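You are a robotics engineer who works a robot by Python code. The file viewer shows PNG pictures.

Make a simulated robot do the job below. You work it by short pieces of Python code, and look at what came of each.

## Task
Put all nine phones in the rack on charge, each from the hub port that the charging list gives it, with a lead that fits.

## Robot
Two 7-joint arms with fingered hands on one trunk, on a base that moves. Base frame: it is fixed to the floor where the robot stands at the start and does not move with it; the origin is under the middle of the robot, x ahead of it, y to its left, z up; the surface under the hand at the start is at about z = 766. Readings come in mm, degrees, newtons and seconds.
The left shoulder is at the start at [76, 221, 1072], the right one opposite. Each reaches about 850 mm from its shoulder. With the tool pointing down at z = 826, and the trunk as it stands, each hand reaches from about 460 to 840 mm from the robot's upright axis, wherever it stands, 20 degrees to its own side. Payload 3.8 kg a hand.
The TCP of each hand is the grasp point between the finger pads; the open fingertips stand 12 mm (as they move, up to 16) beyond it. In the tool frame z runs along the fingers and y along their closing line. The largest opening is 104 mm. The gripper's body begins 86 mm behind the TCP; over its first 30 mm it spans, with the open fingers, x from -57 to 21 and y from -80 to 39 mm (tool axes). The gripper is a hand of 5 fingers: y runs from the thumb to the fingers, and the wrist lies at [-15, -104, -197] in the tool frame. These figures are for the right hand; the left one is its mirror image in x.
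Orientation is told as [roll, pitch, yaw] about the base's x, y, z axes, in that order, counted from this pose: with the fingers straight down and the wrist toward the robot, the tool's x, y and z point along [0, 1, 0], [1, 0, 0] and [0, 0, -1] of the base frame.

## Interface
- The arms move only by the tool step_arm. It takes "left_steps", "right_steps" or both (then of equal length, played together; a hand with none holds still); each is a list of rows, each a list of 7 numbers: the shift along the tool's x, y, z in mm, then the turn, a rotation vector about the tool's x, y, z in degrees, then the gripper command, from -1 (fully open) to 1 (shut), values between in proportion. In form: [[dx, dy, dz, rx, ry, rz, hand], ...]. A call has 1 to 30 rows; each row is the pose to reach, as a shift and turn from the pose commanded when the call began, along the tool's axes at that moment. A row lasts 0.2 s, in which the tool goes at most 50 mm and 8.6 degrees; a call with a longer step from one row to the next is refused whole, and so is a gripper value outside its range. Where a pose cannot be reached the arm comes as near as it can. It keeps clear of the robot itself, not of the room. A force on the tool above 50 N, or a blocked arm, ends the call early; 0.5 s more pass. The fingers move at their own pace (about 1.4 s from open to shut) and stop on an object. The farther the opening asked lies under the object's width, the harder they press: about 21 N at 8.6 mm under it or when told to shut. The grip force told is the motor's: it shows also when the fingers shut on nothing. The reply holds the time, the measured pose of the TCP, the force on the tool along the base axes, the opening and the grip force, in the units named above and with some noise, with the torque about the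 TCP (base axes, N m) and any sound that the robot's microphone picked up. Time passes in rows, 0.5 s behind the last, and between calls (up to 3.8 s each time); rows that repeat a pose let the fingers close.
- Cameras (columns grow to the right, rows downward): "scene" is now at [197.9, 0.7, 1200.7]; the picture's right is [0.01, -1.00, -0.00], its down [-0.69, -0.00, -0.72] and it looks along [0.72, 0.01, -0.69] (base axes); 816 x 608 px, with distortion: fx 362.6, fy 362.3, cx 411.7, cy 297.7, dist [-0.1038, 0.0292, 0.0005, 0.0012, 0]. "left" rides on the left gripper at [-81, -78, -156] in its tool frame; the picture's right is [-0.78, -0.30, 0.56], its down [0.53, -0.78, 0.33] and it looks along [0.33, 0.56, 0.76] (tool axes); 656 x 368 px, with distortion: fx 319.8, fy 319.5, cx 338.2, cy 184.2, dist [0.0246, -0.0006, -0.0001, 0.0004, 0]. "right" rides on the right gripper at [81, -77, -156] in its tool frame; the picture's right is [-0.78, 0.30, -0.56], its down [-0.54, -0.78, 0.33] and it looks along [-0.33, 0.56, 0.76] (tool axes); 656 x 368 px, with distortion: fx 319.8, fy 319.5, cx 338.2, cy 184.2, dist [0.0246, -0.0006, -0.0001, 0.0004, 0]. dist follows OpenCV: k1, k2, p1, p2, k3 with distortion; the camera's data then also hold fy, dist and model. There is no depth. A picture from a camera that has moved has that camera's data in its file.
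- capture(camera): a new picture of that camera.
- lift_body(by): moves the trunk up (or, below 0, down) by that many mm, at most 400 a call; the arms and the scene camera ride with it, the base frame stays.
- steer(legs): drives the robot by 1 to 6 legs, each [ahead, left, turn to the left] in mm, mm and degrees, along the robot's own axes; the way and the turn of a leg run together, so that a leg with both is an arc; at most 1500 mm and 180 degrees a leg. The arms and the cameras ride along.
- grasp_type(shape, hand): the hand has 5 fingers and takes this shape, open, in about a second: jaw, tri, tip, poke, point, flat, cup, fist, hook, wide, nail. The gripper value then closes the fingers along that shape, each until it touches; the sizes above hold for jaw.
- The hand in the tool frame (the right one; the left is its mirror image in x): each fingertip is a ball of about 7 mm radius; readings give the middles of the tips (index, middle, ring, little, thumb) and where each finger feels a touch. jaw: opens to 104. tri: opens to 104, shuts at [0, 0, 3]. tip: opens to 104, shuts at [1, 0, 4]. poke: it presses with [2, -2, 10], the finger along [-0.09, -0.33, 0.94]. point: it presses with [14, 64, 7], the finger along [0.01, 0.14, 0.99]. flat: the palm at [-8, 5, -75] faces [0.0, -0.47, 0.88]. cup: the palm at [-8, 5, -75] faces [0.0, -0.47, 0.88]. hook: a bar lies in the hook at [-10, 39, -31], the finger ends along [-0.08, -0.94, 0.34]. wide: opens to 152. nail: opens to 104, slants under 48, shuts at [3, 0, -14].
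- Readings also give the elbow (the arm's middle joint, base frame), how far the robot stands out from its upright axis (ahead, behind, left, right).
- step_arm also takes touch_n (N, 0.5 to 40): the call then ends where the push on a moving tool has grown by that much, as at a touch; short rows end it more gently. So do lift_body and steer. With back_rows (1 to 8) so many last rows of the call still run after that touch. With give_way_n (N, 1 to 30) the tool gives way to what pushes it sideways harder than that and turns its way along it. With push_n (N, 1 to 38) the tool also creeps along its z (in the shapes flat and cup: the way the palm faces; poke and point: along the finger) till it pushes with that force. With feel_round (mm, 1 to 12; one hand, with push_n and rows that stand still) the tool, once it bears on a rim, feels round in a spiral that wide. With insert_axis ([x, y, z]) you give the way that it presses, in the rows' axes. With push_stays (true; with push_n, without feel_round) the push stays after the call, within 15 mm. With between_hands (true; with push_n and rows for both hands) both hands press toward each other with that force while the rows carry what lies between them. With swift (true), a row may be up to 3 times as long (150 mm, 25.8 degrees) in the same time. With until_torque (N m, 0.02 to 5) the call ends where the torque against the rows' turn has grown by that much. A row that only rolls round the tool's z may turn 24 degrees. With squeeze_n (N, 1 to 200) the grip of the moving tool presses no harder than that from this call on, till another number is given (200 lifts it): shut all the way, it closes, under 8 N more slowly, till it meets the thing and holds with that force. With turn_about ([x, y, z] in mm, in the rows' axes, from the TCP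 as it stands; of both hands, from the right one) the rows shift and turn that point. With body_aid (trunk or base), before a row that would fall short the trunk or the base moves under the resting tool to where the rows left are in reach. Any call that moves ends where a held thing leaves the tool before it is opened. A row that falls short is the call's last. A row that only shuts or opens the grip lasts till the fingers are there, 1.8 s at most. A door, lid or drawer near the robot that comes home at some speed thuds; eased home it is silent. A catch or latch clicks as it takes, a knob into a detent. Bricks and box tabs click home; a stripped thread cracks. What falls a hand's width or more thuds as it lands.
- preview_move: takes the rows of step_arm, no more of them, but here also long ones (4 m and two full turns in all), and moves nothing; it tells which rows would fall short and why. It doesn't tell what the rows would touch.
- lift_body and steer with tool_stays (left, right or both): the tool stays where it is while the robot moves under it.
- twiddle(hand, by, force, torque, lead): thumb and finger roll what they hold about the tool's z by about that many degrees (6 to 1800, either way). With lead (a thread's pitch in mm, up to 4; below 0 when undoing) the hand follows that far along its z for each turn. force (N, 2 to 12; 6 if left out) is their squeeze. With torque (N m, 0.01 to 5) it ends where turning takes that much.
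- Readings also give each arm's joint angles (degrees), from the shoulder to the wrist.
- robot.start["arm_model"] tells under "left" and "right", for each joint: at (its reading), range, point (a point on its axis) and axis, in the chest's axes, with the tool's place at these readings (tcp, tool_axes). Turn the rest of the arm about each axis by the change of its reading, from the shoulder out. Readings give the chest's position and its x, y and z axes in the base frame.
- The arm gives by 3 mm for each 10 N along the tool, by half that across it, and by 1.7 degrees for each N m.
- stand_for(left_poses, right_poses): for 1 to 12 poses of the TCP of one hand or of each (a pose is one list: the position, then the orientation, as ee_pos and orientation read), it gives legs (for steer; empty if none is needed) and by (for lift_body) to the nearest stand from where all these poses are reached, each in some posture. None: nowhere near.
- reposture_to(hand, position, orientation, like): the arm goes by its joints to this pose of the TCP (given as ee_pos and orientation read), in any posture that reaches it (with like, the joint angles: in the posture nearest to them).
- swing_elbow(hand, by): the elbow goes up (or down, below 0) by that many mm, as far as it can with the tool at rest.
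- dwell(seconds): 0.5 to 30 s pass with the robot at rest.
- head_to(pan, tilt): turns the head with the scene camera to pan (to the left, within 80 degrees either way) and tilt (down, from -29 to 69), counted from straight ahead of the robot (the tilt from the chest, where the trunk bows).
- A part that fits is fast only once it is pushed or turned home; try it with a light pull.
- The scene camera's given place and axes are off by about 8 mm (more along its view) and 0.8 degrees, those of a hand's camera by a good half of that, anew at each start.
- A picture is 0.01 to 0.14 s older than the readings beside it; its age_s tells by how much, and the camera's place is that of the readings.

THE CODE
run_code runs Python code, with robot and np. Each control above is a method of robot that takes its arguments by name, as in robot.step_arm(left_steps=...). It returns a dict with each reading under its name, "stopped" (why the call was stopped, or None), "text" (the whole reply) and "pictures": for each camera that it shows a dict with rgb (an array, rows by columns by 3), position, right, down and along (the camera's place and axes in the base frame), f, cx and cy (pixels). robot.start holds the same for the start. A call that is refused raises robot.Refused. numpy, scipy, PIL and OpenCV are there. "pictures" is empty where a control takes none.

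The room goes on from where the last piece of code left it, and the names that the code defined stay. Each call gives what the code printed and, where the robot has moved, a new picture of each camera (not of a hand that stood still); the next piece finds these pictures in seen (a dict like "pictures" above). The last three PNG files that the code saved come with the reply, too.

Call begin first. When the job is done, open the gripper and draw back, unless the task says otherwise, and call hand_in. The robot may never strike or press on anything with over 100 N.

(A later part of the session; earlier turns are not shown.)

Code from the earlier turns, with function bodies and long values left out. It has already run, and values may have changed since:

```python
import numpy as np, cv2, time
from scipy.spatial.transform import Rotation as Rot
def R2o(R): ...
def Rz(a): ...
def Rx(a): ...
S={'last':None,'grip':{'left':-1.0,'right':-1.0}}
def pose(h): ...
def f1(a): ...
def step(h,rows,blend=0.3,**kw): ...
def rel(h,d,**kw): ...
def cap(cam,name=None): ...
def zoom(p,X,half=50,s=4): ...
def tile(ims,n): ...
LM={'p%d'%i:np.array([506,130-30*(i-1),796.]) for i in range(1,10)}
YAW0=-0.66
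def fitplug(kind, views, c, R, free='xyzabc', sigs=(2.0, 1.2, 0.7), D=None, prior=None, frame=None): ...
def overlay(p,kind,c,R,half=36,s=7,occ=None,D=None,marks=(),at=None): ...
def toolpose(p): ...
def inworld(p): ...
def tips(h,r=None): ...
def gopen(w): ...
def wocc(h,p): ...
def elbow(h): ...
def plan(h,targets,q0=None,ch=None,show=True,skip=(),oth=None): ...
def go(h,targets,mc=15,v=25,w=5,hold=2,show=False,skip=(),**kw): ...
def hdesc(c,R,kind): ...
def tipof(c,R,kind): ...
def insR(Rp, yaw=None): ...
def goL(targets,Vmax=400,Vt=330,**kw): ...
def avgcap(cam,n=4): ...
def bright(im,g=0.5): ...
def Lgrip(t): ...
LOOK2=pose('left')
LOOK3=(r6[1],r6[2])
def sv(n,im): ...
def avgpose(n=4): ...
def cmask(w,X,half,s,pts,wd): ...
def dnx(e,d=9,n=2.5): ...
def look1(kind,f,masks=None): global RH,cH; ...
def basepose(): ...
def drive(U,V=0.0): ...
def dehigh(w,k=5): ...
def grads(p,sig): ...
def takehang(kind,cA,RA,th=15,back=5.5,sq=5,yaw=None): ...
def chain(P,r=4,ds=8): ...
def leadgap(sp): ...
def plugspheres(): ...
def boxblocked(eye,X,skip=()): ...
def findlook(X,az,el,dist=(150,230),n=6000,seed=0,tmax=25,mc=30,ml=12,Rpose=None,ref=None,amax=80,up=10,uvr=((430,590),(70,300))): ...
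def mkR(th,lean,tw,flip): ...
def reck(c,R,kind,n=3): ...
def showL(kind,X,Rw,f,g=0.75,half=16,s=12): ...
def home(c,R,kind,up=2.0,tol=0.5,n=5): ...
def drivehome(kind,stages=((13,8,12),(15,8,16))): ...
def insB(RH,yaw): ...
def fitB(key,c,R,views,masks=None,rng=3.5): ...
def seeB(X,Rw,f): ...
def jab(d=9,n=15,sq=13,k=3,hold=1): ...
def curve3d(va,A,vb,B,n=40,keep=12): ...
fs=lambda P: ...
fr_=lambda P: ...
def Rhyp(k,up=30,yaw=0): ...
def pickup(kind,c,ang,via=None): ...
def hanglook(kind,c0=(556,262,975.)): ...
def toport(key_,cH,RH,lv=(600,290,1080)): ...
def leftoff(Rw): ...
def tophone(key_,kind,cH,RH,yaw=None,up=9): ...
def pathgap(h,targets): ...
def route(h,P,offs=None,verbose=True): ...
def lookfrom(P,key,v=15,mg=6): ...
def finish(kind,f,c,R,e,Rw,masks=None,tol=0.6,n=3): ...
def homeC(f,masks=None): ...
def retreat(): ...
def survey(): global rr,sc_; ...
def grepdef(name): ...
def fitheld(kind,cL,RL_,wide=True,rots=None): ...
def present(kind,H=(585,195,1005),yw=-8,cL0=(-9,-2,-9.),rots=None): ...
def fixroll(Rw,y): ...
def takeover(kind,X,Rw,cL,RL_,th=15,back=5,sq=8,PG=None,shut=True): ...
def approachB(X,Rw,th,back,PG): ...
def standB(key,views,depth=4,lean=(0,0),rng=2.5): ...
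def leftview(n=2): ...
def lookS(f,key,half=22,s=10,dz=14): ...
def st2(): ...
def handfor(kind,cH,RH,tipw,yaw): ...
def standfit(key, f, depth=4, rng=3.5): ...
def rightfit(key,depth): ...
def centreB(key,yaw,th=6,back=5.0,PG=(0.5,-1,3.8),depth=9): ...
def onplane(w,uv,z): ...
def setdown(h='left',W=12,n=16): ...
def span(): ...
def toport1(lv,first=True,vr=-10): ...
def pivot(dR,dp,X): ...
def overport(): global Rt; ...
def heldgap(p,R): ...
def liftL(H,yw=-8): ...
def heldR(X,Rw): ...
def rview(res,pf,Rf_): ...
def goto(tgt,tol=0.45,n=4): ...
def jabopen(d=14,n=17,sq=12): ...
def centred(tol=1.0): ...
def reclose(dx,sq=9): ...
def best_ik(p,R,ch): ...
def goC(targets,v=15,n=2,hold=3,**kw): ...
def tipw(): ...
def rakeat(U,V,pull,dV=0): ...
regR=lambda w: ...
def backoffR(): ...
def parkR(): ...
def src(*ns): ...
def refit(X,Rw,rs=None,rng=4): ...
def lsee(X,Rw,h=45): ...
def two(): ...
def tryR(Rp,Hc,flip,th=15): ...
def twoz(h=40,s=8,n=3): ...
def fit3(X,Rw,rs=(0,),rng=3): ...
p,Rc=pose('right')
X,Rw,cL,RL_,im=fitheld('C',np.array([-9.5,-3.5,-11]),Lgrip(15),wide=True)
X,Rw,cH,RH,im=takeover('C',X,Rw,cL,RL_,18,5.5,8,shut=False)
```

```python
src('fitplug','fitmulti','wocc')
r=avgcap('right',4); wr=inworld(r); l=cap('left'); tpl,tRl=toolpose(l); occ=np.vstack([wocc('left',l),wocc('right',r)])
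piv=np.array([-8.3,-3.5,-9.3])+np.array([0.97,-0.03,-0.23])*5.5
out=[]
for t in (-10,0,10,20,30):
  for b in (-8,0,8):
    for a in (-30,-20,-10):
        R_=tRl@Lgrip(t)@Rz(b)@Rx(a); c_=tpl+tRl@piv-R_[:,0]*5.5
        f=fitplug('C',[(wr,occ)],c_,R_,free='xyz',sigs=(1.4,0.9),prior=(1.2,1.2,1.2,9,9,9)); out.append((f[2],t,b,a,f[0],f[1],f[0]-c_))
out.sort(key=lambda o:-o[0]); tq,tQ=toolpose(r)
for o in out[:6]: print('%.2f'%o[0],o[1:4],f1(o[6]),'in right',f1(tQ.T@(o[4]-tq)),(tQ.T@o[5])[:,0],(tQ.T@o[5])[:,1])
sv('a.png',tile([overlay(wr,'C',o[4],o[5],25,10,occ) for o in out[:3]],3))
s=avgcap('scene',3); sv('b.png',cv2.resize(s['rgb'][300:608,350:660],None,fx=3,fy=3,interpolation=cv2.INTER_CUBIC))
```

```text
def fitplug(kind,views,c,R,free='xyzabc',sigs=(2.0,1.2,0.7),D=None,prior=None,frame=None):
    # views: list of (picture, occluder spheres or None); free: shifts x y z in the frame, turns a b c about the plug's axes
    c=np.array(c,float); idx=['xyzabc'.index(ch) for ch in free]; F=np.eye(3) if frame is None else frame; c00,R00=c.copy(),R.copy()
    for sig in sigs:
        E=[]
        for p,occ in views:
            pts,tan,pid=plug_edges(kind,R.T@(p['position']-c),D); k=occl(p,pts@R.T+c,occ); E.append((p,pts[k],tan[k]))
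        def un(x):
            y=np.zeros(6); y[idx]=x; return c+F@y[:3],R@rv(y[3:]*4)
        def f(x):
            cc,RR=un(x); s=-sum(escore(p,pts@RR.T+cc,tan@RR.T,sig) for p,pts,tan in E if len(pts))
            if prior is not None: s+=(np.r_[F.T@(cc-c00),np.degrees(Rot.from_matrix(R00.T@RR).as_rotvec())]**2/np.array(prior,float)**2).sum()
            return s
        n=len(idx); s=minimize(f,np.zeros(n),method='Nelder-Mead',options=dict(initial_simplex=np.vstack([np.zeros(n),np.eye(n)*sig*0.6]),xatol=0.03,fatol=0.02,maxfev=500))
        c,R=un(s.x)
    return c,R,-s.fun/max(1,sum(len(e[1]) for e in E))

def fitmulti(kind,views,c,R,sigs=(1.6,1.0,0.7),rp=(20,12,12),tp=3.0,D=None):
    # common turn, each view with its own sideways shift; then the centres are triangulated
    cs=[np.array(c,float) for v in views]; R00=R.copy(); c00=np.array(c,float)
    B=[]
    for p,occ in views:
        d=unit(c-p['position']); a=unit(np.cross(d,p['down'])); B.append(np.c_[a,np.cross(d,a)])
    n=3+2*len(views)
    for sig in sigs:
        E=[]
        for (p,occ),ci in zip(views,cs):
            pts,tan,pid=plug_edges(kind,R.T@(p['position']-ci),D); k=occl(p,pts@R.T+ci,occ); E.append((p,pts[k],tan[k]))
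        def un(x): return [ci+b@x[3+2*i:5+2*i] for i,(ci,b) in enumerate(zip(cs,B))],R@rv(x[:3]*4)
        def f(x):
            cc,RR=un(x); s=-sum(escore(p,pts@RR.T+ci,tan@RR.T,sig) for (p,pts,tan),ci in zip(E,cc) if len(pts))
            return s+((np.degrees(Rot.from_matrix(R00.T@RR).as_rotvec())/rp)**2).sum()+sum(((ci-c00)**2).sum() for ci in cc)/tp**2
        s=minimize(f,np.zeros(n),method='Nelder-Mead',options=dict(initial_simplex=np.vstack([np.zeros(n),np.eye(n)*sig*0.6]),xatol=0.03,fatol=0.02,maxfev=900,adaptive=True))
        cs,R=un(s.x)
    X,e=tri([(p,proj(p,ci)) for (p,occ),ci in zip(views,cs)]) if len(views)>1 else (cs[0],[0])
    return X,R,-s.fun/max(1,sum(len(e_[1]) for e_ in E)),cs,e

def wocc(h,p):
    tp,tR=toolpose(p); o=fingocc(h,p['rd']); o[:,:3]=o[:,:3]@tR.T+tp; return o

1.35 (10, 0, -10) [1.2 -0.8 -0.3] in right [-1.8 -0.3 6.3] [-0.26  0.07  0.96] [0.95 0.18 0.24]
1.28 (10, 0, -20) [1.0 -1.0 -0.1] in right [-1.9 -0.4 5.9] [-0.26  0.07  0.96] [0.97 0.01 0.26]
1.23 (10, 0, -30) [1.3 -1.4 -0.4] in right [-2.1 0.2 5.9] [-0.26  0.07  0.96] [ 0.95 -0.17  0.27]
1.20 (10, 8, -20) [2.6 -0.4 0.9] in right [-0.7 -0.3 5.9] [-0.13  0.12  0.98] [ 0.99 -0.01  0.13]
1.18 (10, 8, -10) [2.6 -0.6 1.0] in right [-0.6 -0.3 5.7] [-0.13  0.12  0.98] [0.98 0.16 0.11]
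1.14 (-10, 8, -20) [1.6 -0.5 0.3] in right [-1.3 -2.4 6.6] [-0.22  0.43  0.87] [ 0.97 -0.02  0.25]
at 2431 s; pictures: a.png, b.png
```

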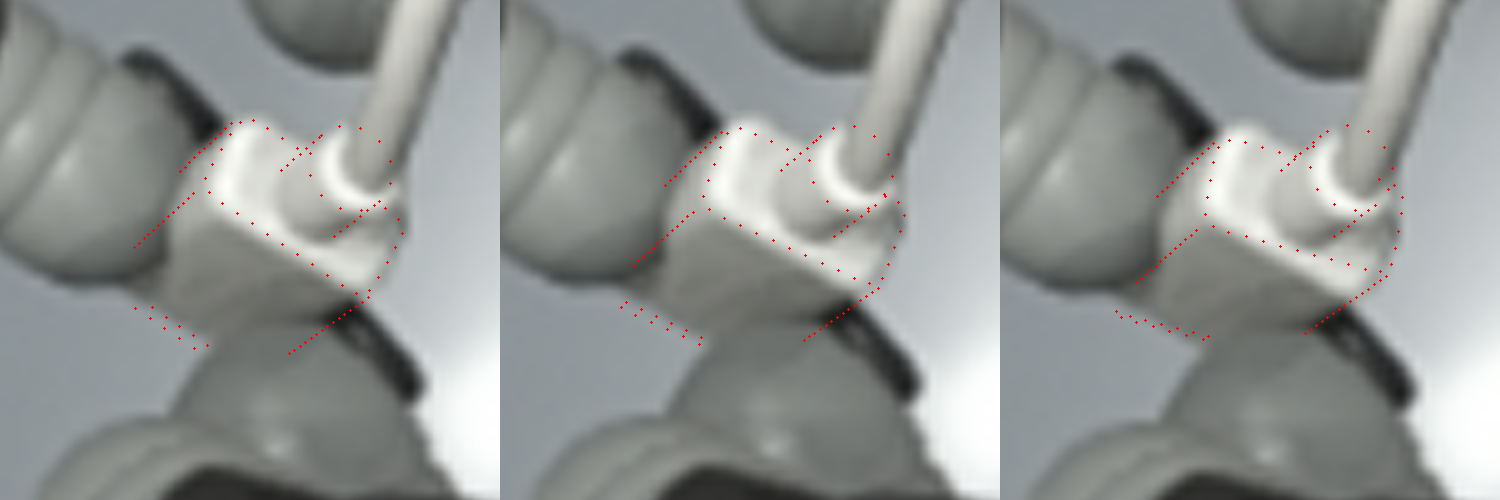

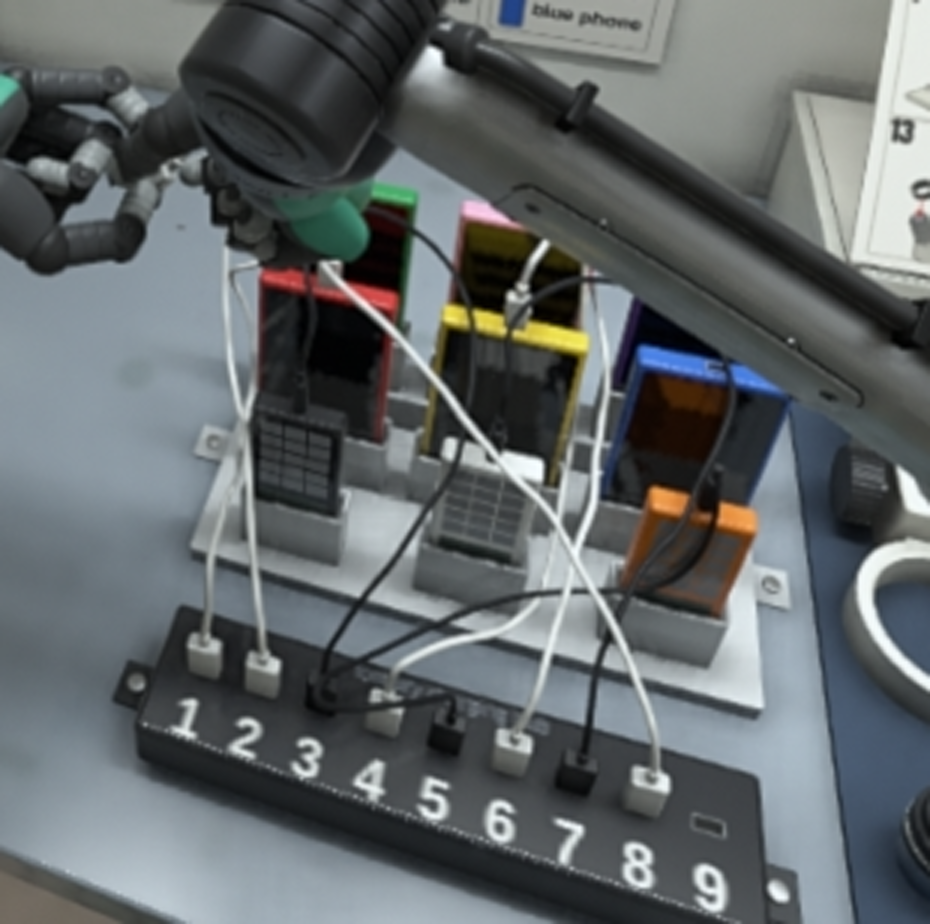

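```python
Rw=out[0][5]; X=out[0][4]
rel('right',-Rw[:,0]*1.8,v=2,q=True,hold=2)
step('right',[[0,0,0,0,0,0,gopen(17)]]*3,squeeze_n=8); st2()
step('right',[[0,0,0,0,0,0,gopen(11)]]*3,squeeze_n=8); st2()
sv('a.png',twoz())
```

```text
R tips [1.0 16.4 3.8] [-0.1 -16.3 3.2] None gf 0.2 F [-0.4 -0.1 0.0] L [[-8.1, 1.8, -10.3], None, None, None, [-5.7, -9.5, -7.1]] [0.2 -0.0 0.0]
R tips [1.1 10.6 3.6] [0.9 -8.3 2.2] [[0.2, 5.2, 2.3], None, None, None, [0.1, -4.7, 4.7]] gf 5.0 F [-0.0 -0.0 0.6] L [[-3.9, 1.5, -10.6], None, None, None, [-3.2, -9.0, -7.9]] [-0.1 -0.3 -0.1]
at 2435 s; pictures: scene, right, a.png
```

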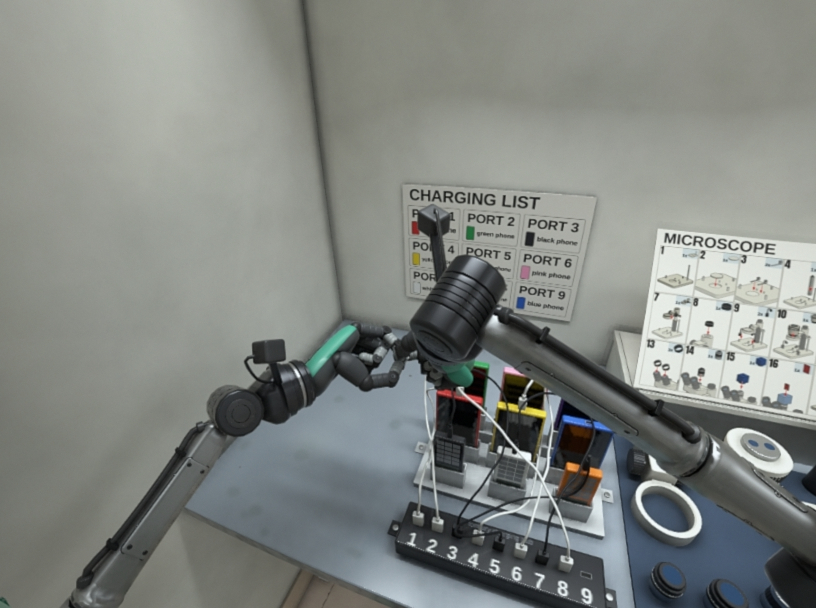

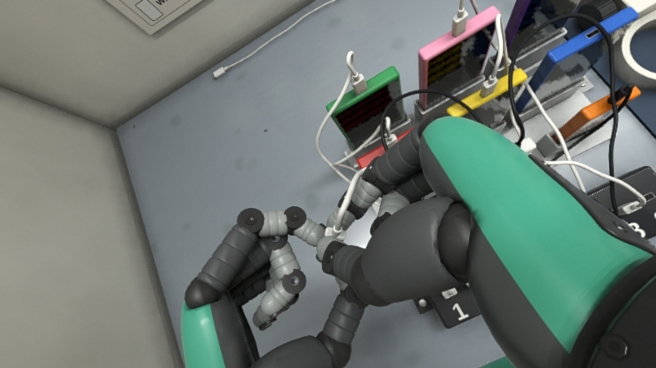

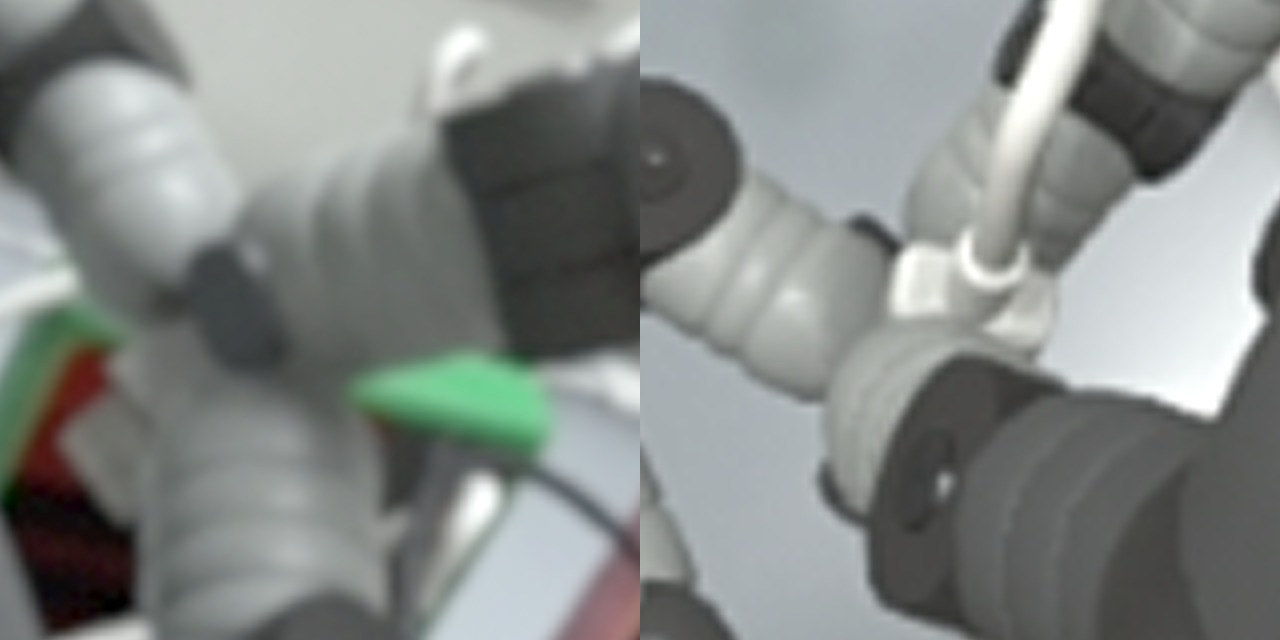

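```python
step('right',[[0,0,0,0,0,0,1]]*4,squeeze_n=8); st2()
t=S['last']['right_touch']; i,tt=tips('right')
if t and t[0] and t[4] and 15<i[1]-tt[1]<20.5:
    step('left',[[0,0,0,0,0,0,gopen(16)]]*3,squeeze_n=200); st2()
sv('a.png',twoz())
```

```text
R tips [0.7 8.8 3.7] [0.6 -8.0 1.5] [[0.5, 4.6, 3.4], None, None, None, [-0.1, -3.6, 2.9]] gf 7.9 F [-0.0 -0.2 0.6] L [[-3.9, 1.9, -11.4], None, None, None, [-3.6, -8.9, -8.3]] [-0.3 0.4 -0.0]
R tips [0.7 8.8 3.7] [0.6 -8.0 1.5] [[0.8, 4.3, 2.7], None, None, None, [2.5, -2.5, 2.6]] gf 8.5 F [0.2 -0.1 0.2] L None [-0.2 0.0 -0.2]
at 2438 s; pictures: scene, left, a.png
```

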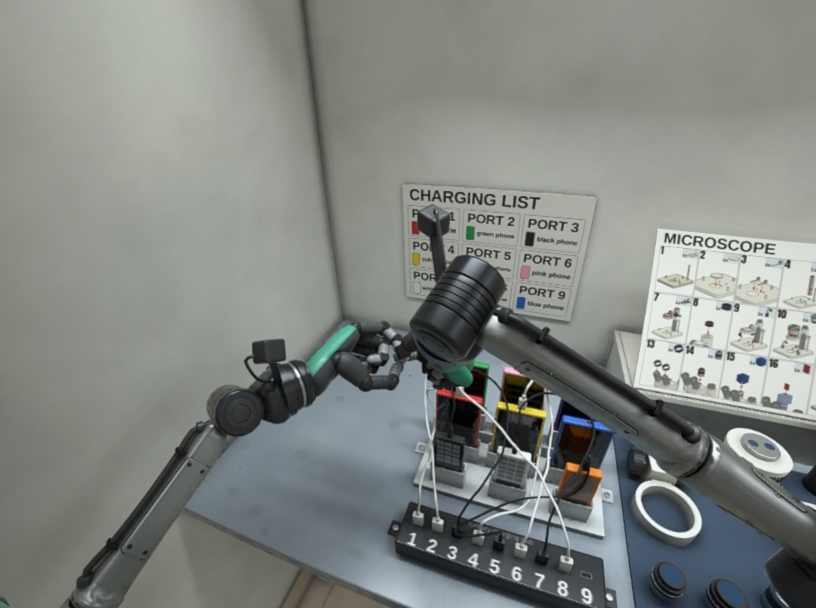

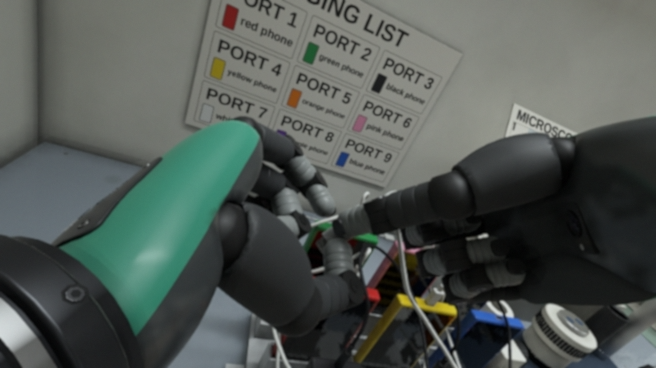

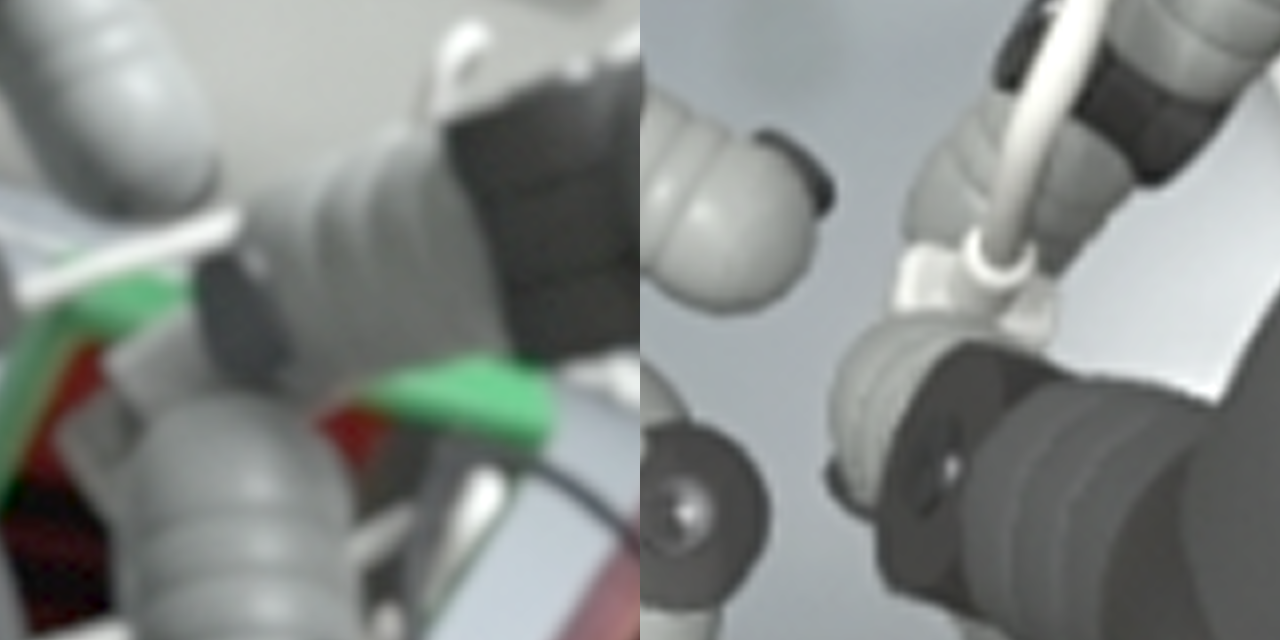

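```python
step('left',[[0,0,0,0,0,0,gopen(27)]]*3,squeeze_n=200)
p,Rc=pose('left'); goL((p+Rw[:,0]*28,Rc),v=6,skip=('index','thumb'),mc=0,hold=3); st2()
X,Rw,im=fit3(X,Rw,(-10,0,10),rng=4); sv('a.png',im)
tq,tQ,_=avgpose(2); cH=tQ.T@(X-tq); RH=tQ.T@Rw; print(hdesc(cH,RH,'C'))
print(elbow('left'), LOOK2, LOOK3, YAW0)
```

```text
R tips [0.7 8.8 3.7] [0.6 -8.0 1.5] [[0.4, 4.7, 3.4], None, None, None, [2.0, -2.7, 1.8]] gf 8.0 F [-0.2 -0.1 0.2] L None [-0.0 -0.3 0.2]
fit [589.6 173.0 1037.9] sc 0.99 [0.6 0.6] | left c [-34.6 -5.4 -3.4] ax [ 0.95 -0.15 -0.28] w [ 0.12  0.98 -0.13] | right c [-3.8 0.1 7.6] ax [-0.36 -0.08  0.93] w [0.9  0.25 0.36]
c [-3.8 0.1 7.6] tip [-9.5 -1.3 22.7] theta 20.9 lean -4.6 twist 14.3
[115.59 366.62 952.  ] (array([755.32, 176.05, 877.24]), array([[ 0.57,  0.77,  0.29],
       [ 0.77, -0.38, -0.51],
       [-0.28,  0.52, -0.81]])) (array([741.22, 161.56, 992.26]), array([[ 0.32,  0.41,  0.86],
       [ 0.89, -0.43, -0.13],
       [ 0.32,  0.81, -0.5 ]])) -0.66
at 2440 s; pictures: scene, left, a.png
```

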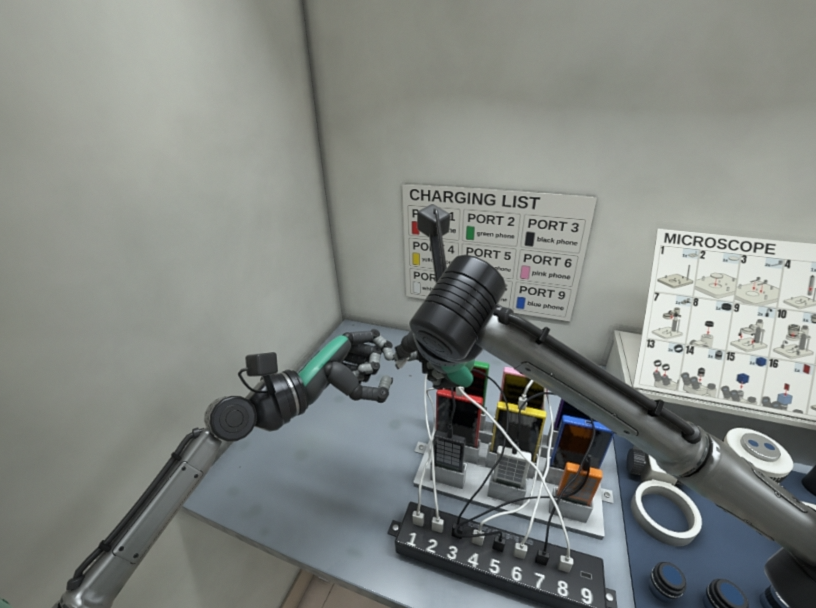

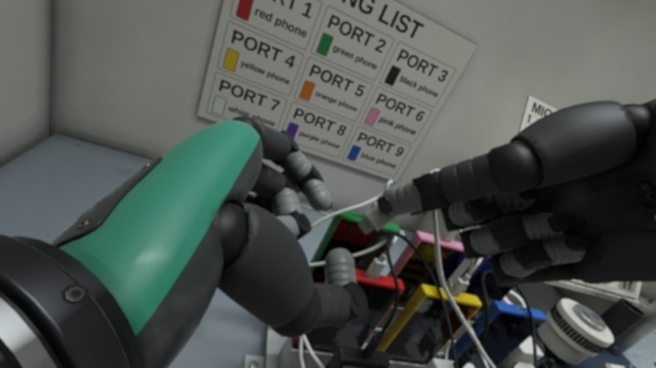

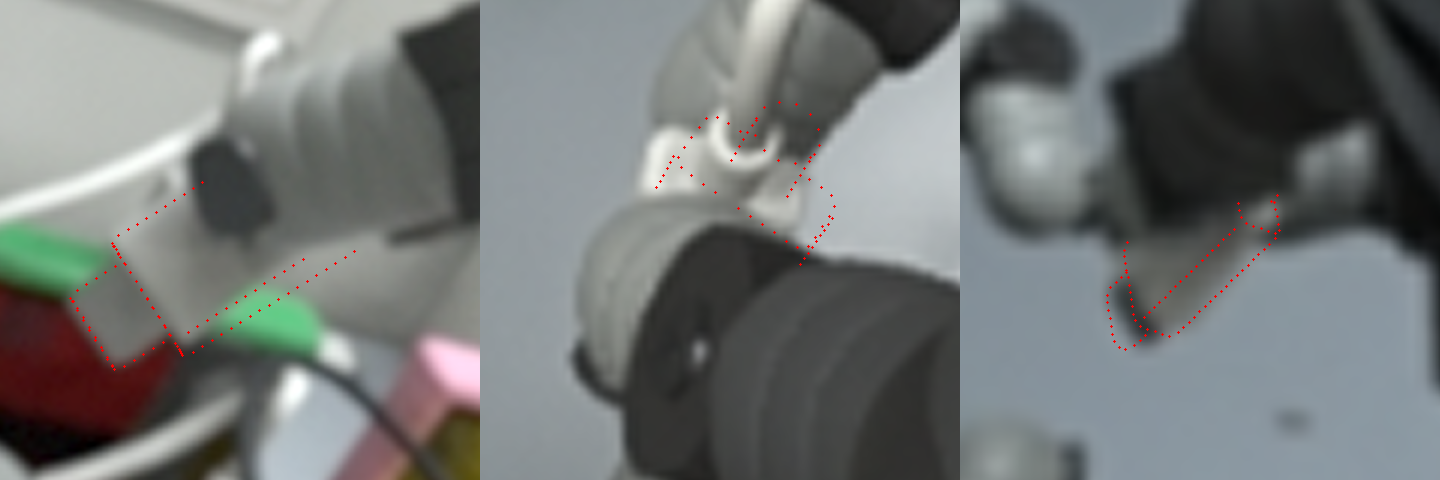

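```python
p,Rc=pose('left'); goL((p+[10,55,-20],Rc),v=12,skip=('index','thumb'),mc=0)
key='purple'; T=LM[key]
cH=np.array([-2.3,0.3,8.3]); RH=mkR(19,0,0,1); Rt=insR(RH); print(f1(R2o(Rt)))
def span(): 
    p,R=pose('right'); return round(float(np.linalg.norm(p-(LM['p8']+[0,0,30]))))
p0,Rr0=pose('right'); dv=Rot.from_matrix(Rr0.T@Rt).as_rotvec()
Rf_=lambda f:Rr0@Rot.from_rotvec(dv*f).as_matrix()
W=[(np.array([580,120,1050.]),Rf_(0.1)),(np.array([575,30,1095.]),Rf_(0.5)),(np.array([600,-80,1115.]),Rf_(1.0))]
plan('right',W); print(pathgap('right',W))
go('right',W[:2],v=10,w=3,touch_n=3); print(span()); st2()
```

```text
[19.0 0.0 -0.7]
[580.0 120.0 1050.0] q [ 69  14 -63 108  37 -93 133] e0/0 el [ 402 -269 1086] index-pl_red:101 curl-pl_red:111 thumb-o.thumb:112 
[575.0 30.0 1095.0] q [ 74  29 -58 117  50 -93 108] e0/0 el [ 392 -344 1123] index-pl_red:116 index-pl_yellow:125 curl-pl_yellow:130 
[600.0 -80.0 1115.0] q [ 77  46 -53 117  62 -85  68] e0/0 el [ 352 -415 1150] index-pl_yellow:154 index-pl_pink:158 curl-pl_yellow:171 
83
299
R tips [0.7 8.8 3.7] [0.6 -8.0 1.5] [[2.1, 4.2, 2.7], None, None, None, [1.1, -2.0, 1.2]] gf 8.1 F [-0.2 0.0 -0.0] L None [-0.1 0.3 0.3]
at 2449 s; pictures: scene, right, left
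```

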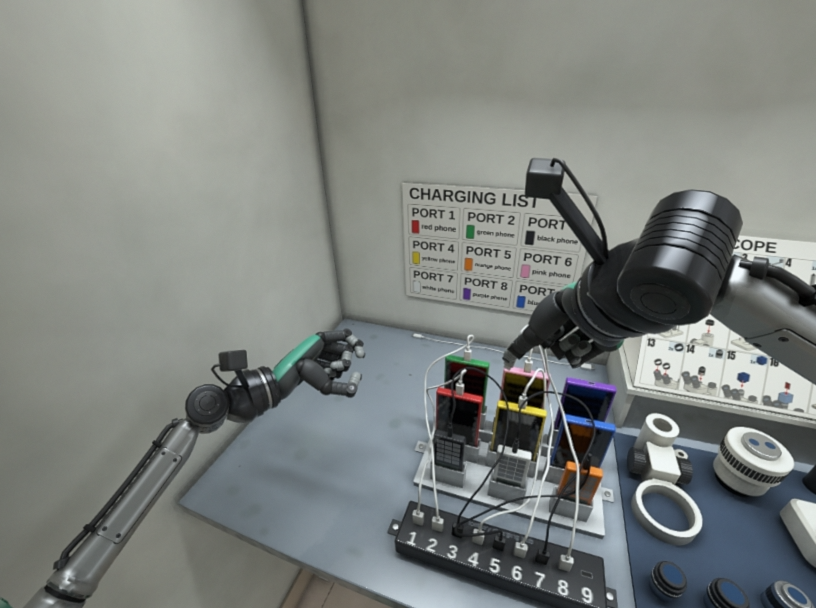

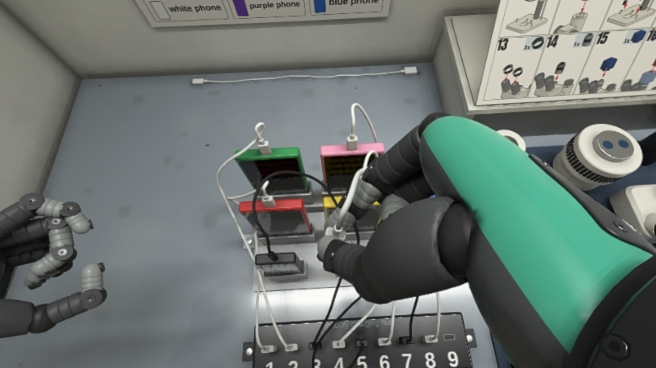

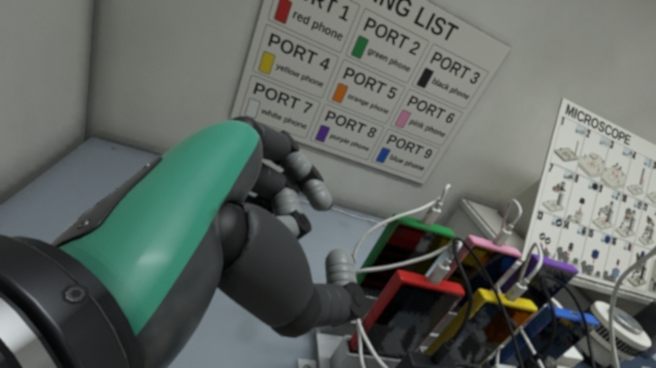

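```python
W=[(np.array([600,-90,1110.]),Rt),(np.array([630,-175,1080.]),Rt),(np.array([690,-175,1035.]),Rt)]
plan('right',W); print(pathgap('right',W))
go('right',W,v=10,w=3,touch_n=3); print(span()); st2()
s=avgcap('scene',2); sv('a.png',cv2.resize(s['rgb'][280:608,440:740],None,fx=3,fy=3,interpolation=cv2.INTER_CUBIC))
```

```text
[600.0 -90.0 1110.0] q [ 77  48 -54 117  63 -84  68] e0/0 el [ 344 -425 1152] index-pl_yellow:153 index-pl_pink:157 curl-pl_yellow:169 
[630.0 -175.0 1080.0] q [ 71  59 -51 113  68 -73  55] e0/0 el [ 298 -463 1148] index-poster:147 index-purple:148 palm-poster:149 
[690.0 -175.0 1035.0] q [ 69  51 -55  99  64 -68  48] e0/0 el [ 326 -436 1130] index-poster:87 palm-poster:89 curl-poster:98 
129
293
R tips [0.7 8.8 3.7] [0.6 -8.0 1.5] [[0.6, 4.7, 3.3], None, None, None, [1.1, -2.3, 2.1]] gf 7.6 F [0.2 0.4 -0.3] L None [0.3 -0.5 -0.2]
at 2462 s; pictures: scene, right, a.png
```

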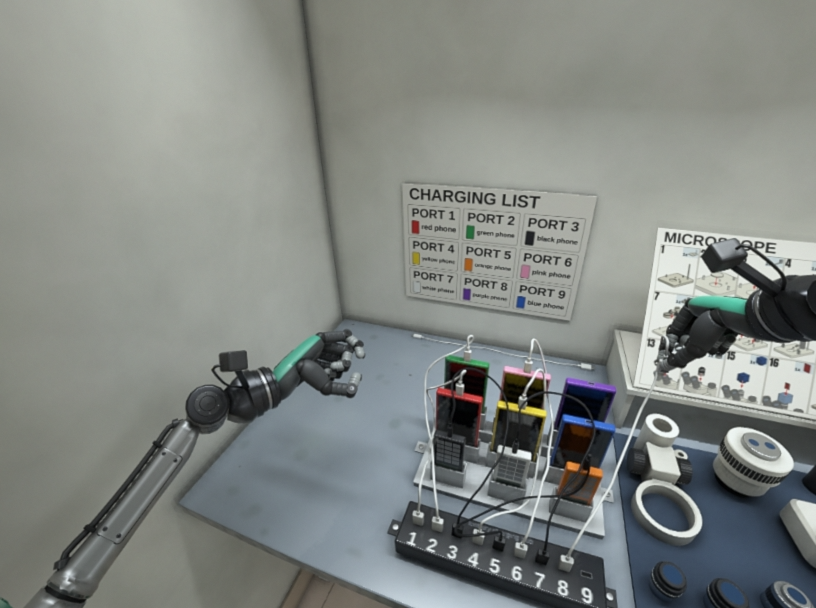

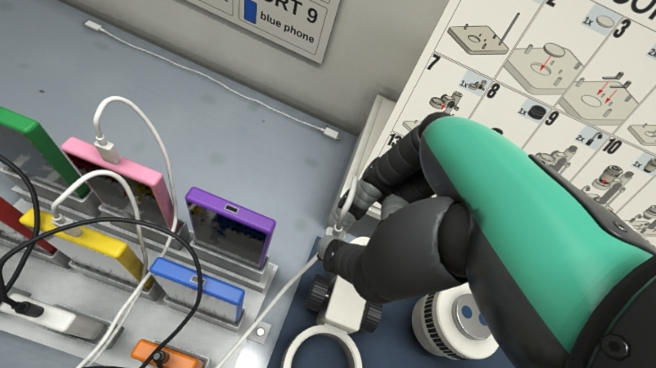

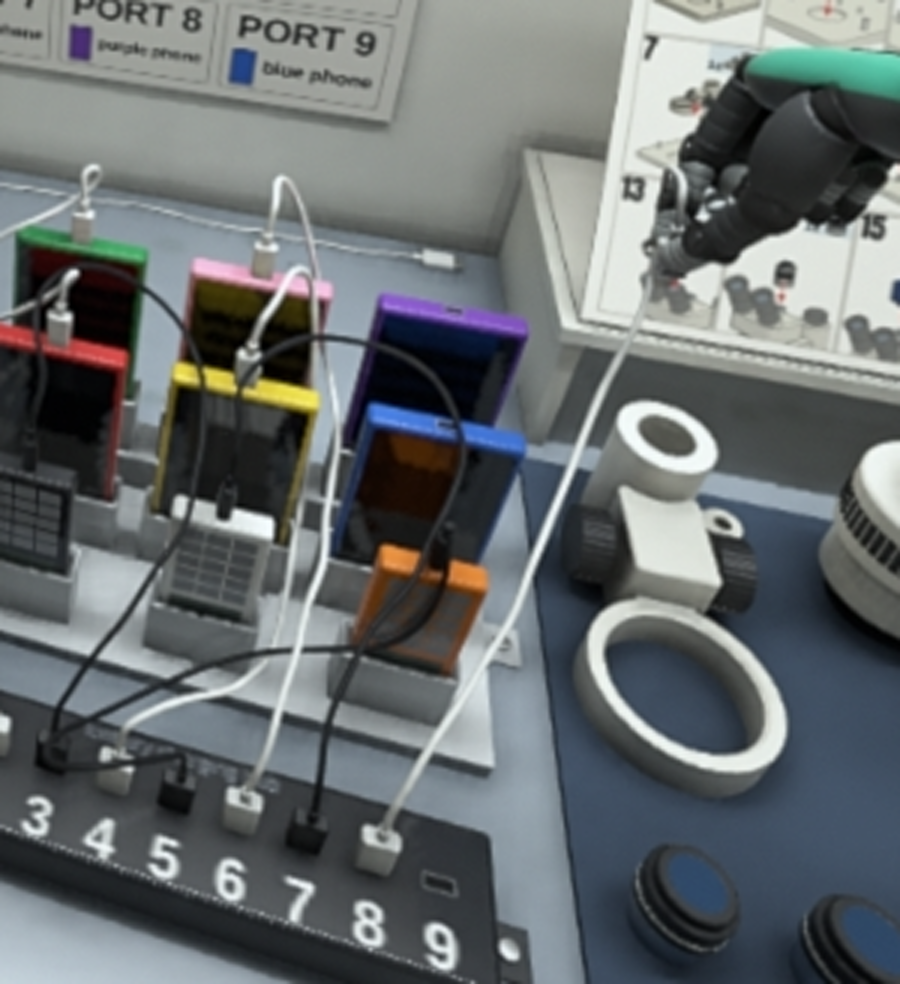

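```python
src('findlook','lookfrom','fit2','correct','phonereg','phoneref','lookS')
pf=T+[0,0,3]-Rt@tipof(cH,RH,'C'); print(f1(pf))
W=[(np.array([712,-170,992.]),Rt),(pf+[0,0,16],Rt)]
ok,w_,qf=plan('right',W+[(pf,Rt)]); print(pathgap('right',W+[(pf,Rt)]))
go('right',W[0],v=8,w=3,touch_n=3); print(span()); st2()
```

```text
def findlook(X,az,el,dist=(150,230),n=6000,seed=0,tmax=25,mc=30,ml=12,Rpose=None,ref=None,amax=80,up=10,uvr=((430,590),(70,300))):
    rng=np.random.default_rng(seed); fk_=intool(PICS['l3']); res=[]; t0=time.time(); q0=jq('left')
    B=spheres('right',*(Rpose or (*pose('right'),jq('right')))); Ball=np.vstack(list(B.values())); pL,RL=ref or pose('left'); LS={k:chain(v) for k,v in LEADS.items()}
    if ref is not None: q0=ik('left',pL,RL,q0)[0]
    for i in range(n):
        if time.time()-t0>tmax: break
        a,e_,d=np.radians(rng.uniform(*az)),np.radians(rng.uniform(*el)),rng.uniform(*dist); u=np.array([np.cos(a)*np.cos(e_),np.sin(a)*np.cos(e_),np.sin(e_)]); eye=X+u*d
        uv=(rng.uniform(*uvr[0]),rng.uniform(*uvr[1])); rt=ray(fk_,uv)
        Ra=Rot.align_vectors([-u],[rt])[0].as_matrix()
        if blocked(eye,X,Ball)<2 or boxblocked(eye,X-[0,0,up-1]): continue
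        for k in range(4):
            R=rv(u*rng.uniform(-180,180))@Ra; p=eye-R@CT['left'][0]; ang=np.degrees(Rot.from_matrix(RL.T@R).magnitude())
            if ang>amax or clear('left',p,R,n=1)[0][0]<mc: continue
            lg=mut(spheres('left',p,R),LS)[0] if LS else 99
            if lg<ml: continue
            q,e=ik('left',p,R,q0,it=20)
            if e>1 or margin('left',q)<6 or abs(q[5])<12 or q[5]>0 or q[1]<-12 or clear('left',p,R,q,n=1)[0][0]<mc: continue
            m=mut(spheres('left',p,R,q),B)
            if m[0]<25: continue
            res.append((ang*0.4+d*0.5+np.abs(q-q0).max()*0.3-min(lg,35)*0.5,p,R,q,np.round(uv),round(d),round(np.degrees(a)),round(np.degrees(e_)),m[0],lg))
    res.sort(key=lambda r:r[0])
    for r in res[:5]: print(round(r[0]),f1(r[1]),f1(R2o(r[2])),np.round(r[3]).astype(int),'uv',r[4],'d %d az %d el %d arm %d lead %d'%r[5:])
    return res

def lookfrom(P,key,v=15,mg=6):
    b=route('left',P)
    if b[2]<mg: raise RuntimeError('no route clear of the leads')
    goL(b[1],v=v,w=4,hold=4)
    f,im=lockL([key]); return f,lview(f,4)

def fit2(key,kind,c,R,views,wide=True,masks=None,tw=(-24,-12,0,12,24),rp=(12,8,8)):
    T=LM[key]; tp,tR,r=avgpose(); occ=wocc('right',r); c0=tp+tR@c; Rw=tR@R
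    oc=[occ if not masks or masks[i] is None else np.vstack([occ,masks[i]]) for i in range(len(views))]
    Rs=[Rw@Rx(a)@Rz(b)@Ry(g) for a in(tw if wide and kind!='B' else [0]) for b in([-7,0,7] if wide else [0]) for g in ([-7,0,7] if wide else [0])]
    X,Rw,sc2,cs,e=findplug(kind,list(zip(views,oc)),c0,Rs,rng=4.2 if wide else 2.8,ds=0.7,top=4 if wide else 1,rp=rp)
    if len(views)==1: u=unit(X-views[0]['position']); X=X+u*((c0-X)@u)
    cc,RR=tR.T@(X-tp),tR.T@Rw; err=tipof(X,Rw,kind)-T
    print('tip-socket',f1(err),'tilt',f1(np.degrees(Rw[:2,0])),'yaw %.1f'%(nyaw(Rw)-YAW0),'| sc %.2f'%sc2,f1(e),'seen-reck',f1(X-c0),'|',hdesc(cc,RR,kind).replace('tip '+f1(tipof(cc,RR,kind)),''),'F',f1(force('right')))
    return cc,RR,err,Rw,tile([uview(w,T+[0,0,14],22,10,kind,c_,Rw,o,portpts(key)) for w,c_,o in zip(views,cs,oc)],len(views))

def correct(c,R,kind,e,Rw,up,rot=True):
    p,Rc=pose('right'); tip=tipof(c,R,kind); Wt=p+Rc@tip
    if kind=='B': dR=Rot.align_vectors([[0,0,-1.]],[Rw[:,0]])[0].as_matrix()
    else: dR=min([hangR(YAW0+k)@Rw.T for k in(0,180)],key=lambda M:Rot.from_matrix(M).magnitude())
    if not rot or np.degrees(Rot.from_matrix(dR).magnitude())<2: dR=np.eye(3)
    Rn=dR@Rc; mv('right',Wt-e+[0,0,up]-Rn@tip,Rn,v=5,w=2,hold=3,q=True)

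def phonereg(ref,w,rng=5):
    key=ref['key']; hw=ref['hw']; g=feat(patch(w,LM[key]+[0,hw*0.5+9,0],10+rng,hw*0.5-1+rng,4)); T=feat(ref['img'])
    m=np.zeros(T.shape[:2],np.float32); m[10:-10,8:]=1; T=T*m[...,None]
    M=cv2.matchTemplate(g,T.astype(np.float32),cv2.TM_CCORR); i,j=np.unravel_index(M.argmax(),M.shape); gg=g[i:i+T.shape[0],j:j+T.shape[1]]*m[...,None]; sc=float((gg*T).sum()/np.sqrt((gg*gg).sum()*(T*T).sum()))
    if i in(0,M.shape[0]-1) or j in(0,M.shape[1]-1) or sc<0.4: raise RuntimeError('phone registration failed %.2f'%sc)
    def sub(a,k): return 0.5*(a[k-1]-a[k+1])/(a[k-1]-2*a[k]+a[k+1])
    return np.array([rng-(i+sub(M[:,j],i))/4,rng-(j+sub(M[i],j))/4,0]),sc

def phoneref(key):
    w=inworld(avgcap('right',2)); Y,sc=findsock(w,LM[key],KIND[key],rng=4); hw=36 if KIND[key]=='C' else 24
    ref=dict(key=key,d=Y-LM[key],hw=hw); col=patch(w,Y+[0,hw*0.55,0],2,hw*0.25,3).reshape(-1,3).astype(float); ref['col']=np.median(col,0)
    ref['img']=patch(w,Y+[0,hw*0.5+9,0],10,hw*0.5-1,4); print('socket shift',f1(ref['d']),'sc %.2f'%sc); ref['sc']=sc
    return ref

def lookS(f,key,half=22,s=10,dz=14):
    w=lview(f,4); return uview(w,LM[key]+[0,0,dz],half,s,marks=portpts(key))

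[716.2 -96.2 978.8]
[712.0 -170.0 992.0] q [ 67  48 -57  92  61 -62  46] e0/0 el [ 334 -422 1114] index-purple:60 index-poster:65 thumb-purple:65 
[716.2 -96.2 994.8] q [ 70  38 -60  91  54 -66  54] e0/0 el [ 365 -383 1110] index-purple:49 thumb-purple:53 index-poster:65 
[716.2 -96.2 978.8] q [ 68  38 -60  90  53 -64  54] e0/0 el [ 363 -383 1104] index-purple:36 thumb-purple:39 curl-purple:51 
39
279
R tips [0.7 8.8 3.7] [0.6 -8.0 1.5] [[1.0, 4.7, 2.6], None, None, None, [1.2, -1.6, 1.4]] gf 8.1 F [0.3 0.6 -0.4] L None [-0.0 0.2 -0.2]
at 2465 s; pictures: scene, right
```

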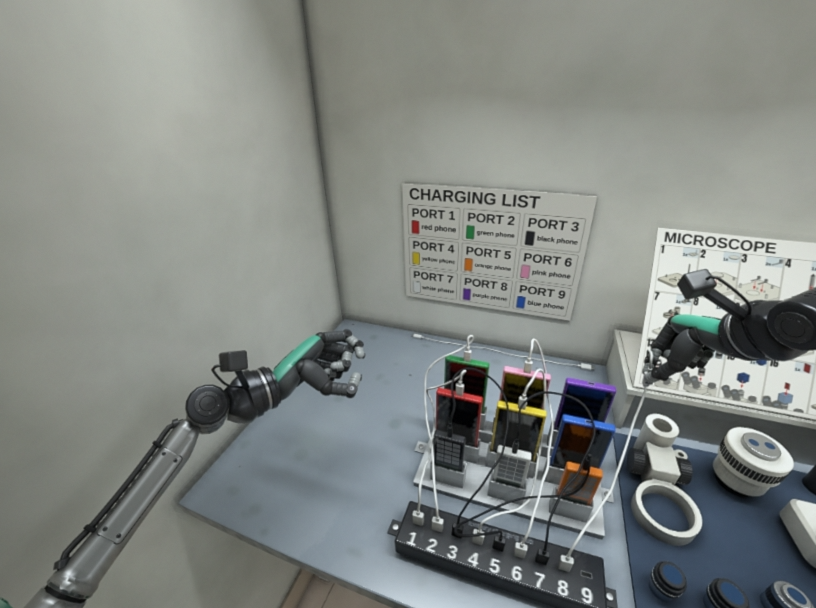

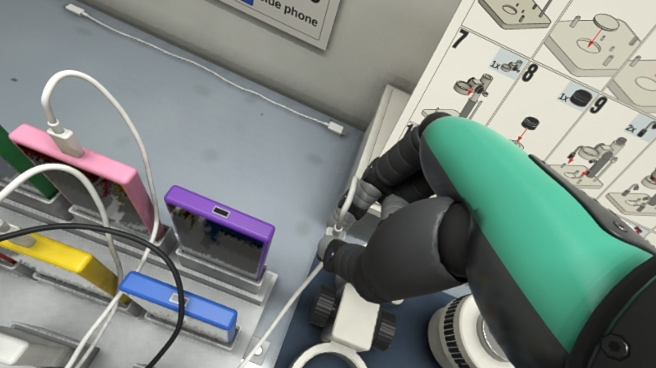

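```python
resA=findlook(T+[0,0,8],(95,132),(16,36),ref=LOOK2,amax=90,ml=18,Rpose=(pf,Rt,qf)); rview(resA,pf,Rt)
resB=findlook(T+[0,0,8],(155,185),(16,40),ref=LOOK3,amax=90,ml=18,Rpose=(pf,Rt,qf)); rview(resB,pf,Rt)
l=avgcap('left',2); l['rgb']=bright(l['rgb'],0.6); sv('a.png',zoom(inworld(l),np.array([650,-150,930.]),110,4))
```

```text
87 [823.4 -62.3 1005.1] [30.8 -28.3 -74.9] [ 63   4 -39  54  70 -37 -65] uv [555. 121.] d 154 az 123 el 35 arm 31 lead 39
90 [823.1 -78.0 1003.7] [21.9 -36.4 -77.1] [ 67  -2 -29  36  88 -45 -85] uv [565. 166.] d 157 az 114 el 34 arm 37 lead 42
93 [813.4 -54.4 989.8] [28.6 -30.8 -71.2] [ 59   6 -38  59  67 -35 -60] uv [512. 120.] d 154 az 127 el 28 arm 32 lead 18
93 [818.6 -19.8 1014.3] [35.3 -38.2 -71.1] [ 53  11 -35  68  69 -28 -63] uv [582.  75.] d 171 az 122 el 23 arm 69 lead 32
95 [831.5 -48.7 976.2] [10.9 -33.8 -66.4] [ 71  -3 -28  27  87 -46 -80] uv [562. 113.] d 167 az 108 el 31 arm 64 lead 29
0 87 [823.4 -62.3 1005.1] (154, 123, 35, 31, 39) right view gap 72.0 cords in view 35.7
1 90 [823.1 -78.0 1003.7] (157, 114, 34, 37, 42) right view gap 82.1 cords in view 39.4
2 93 [813.4 -54.4 989.8] (154, 127, 28, 32, 18) right view gap 74.8 cords in view 26.8
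3 93 [818.6 -19.8 1014.3] (171, 122, 23, 69, 32) right view gap 97.5 cords in view 24.5
4 95 [831.5 -48.7 976.2] (167, 108, 31, 64, 29) right view gap 98.2 cords in view 33.0
5 96 [818.0 -51.0 986.3] (171, 114, 31, 50, 28) right view gap 96.4 cords in view 35.5
6 98 [791.7 -61.9 1041.1] (177, 132, 30, 37, 30) right view gap 70.6 cords in view 27.2
7 98 [790.7 -64.2 1042.9] (177, 132, 30, 35, 32) right view gap 68.3 cords in view 27.2
79 [785.8 -51.3 1040.2] [31.2 -47.6 -52.3] [ 36  -6 -22  84  15 -26 -28] uv [583. 264.] d 158 az 158 el 31 arm 43 lead 26
91 [754.7 -59.4 1052.5] [40.0 -42.0 -62.6] [ 36  -2 -26  92  16 -33 -30] uv [549. 253.] d 187 az 160 el 28 arm 26 lead 47
96 [758.6 -67.9 1055.1] [25.3 -44.9 -57.3] [ 41   3 -29  88  30 -34 -25] uv [542. 299.] d 197 az 157 el 35 arm 26 lead 51
98 [756.7 -52.3 1025.6] [13.0 -45.4 -40.8] [ 33  -6 -20  90  18 -36 -21] uv [502. 269.] d 191 az 159 el 32 arm 35 lead 28
99 [758.8 -54.8 1042.1] [21.9 -40.9 -52.3] [ 40   1 -26  89  25 -40 -23] uv [527. 262.] d 199 az 155 el 36 arm 31 lead 38
0 79 [785.8 -51.3 1040.2] (158, 158, 31, 43, 26) right view gap 42.9 cords in view 27.5
1 91 [754.7 -59.4 1052.5] (187, 160, 28, 26, 47) right view gap 19.3 cords in view 25.0
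2 96 [758.6 -67.9 1055.1] (197, 157, 35, 26, 51) right view gap 32.5 cords in view 30.4
3 98 [756.7 -52.3 1025.6] (191, 159, 32, 35, 28) right view gap 40.8 cords in view 28.3
4 99 [758.8 -54.8 1042.1] (199, 155, 36, 31, 38) right view gap 39.9 cords in view 30.7
5 102 [759.1 -32.2 1057.2] (206, 159, 39, 41, 41) right view gap 53.1 cords in view 33.3
6 102 [749.3 -30.9 1048.1] (206, 159, 34, 44, 33) right view gap 50.1 cords in view 29.4
7 107 [732.9 -5.5 1042.5] (212, 159, 27, 39, 36) right view gap 41.5 cords in view 23.5
at 2465 s; pictures: a.png
```

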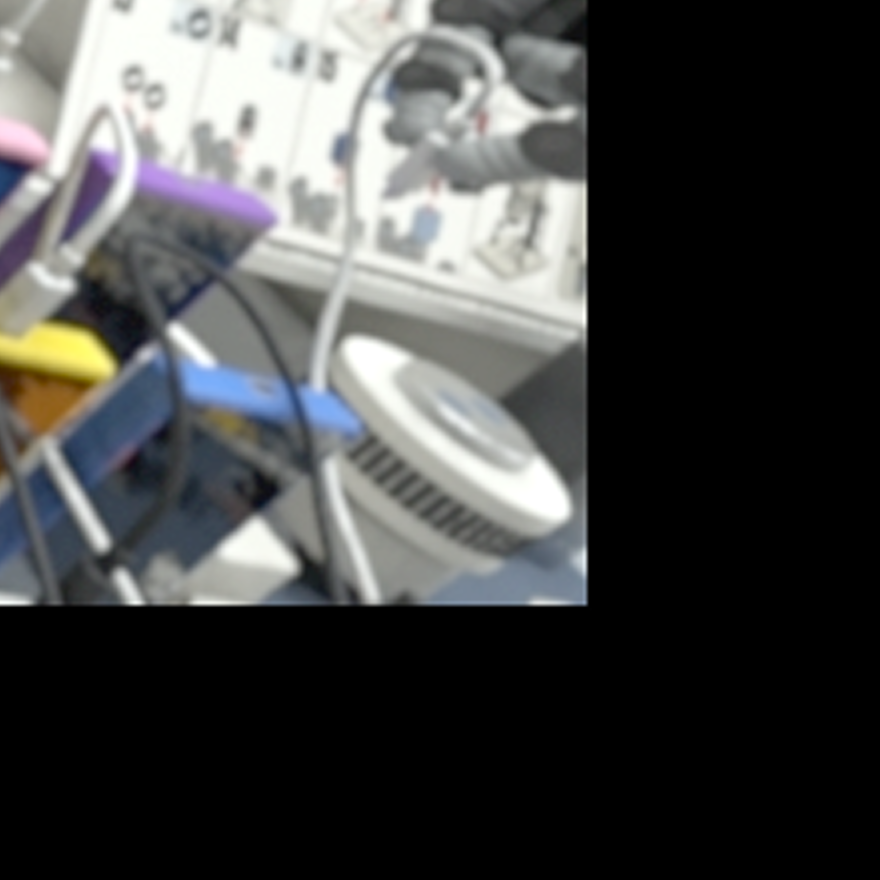

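```python
go('right',(np.array([714,-135,989.]),Rt),v=4,hold=2,touch_n=2); st2()
l=avgcap('left',2); l['rgb']=bright(l['rgb'],0.6); i0=zoom(inworld(l),np.array([690,-120,950.]),70,5)
go('right',(pf+[0,0,9],Rt),v=4,hold=2,touch_n=2); st2(); print(span())
l=avgcap('left',2); l['rgb']=bright(l['rgb'],0.6); i1=zoom(inworld(l),np.array([690,-120,950.]),70,5)
s=avgcap('scene',2); sv('a.png',tile([i0,i1,zoom(s,np.array([660,-110,920.]),70,5)],3))
```

```text
R tips [0.7 8.8 3.7] [0.6 -8.0 1.5] [[1.3, 5.6, 2.9], None, None, None, [1.0, -2.2, 1.5]] gf 8.1 F [-0.1 0.2 -0.3] L None [-0.1 0.0 -0.0]
R tips [0.7 8.8 3.7] [0.6 -8.0 1.5] [[0.7, 5.2, 2.8], None, None, None, [0.9, -2.2, 2.0]] gf 7.9 F [-0.1 0.1 0.1] L None [-0.3 0.0 0.6]
265
at 2470 s; pictures: scene, right
```

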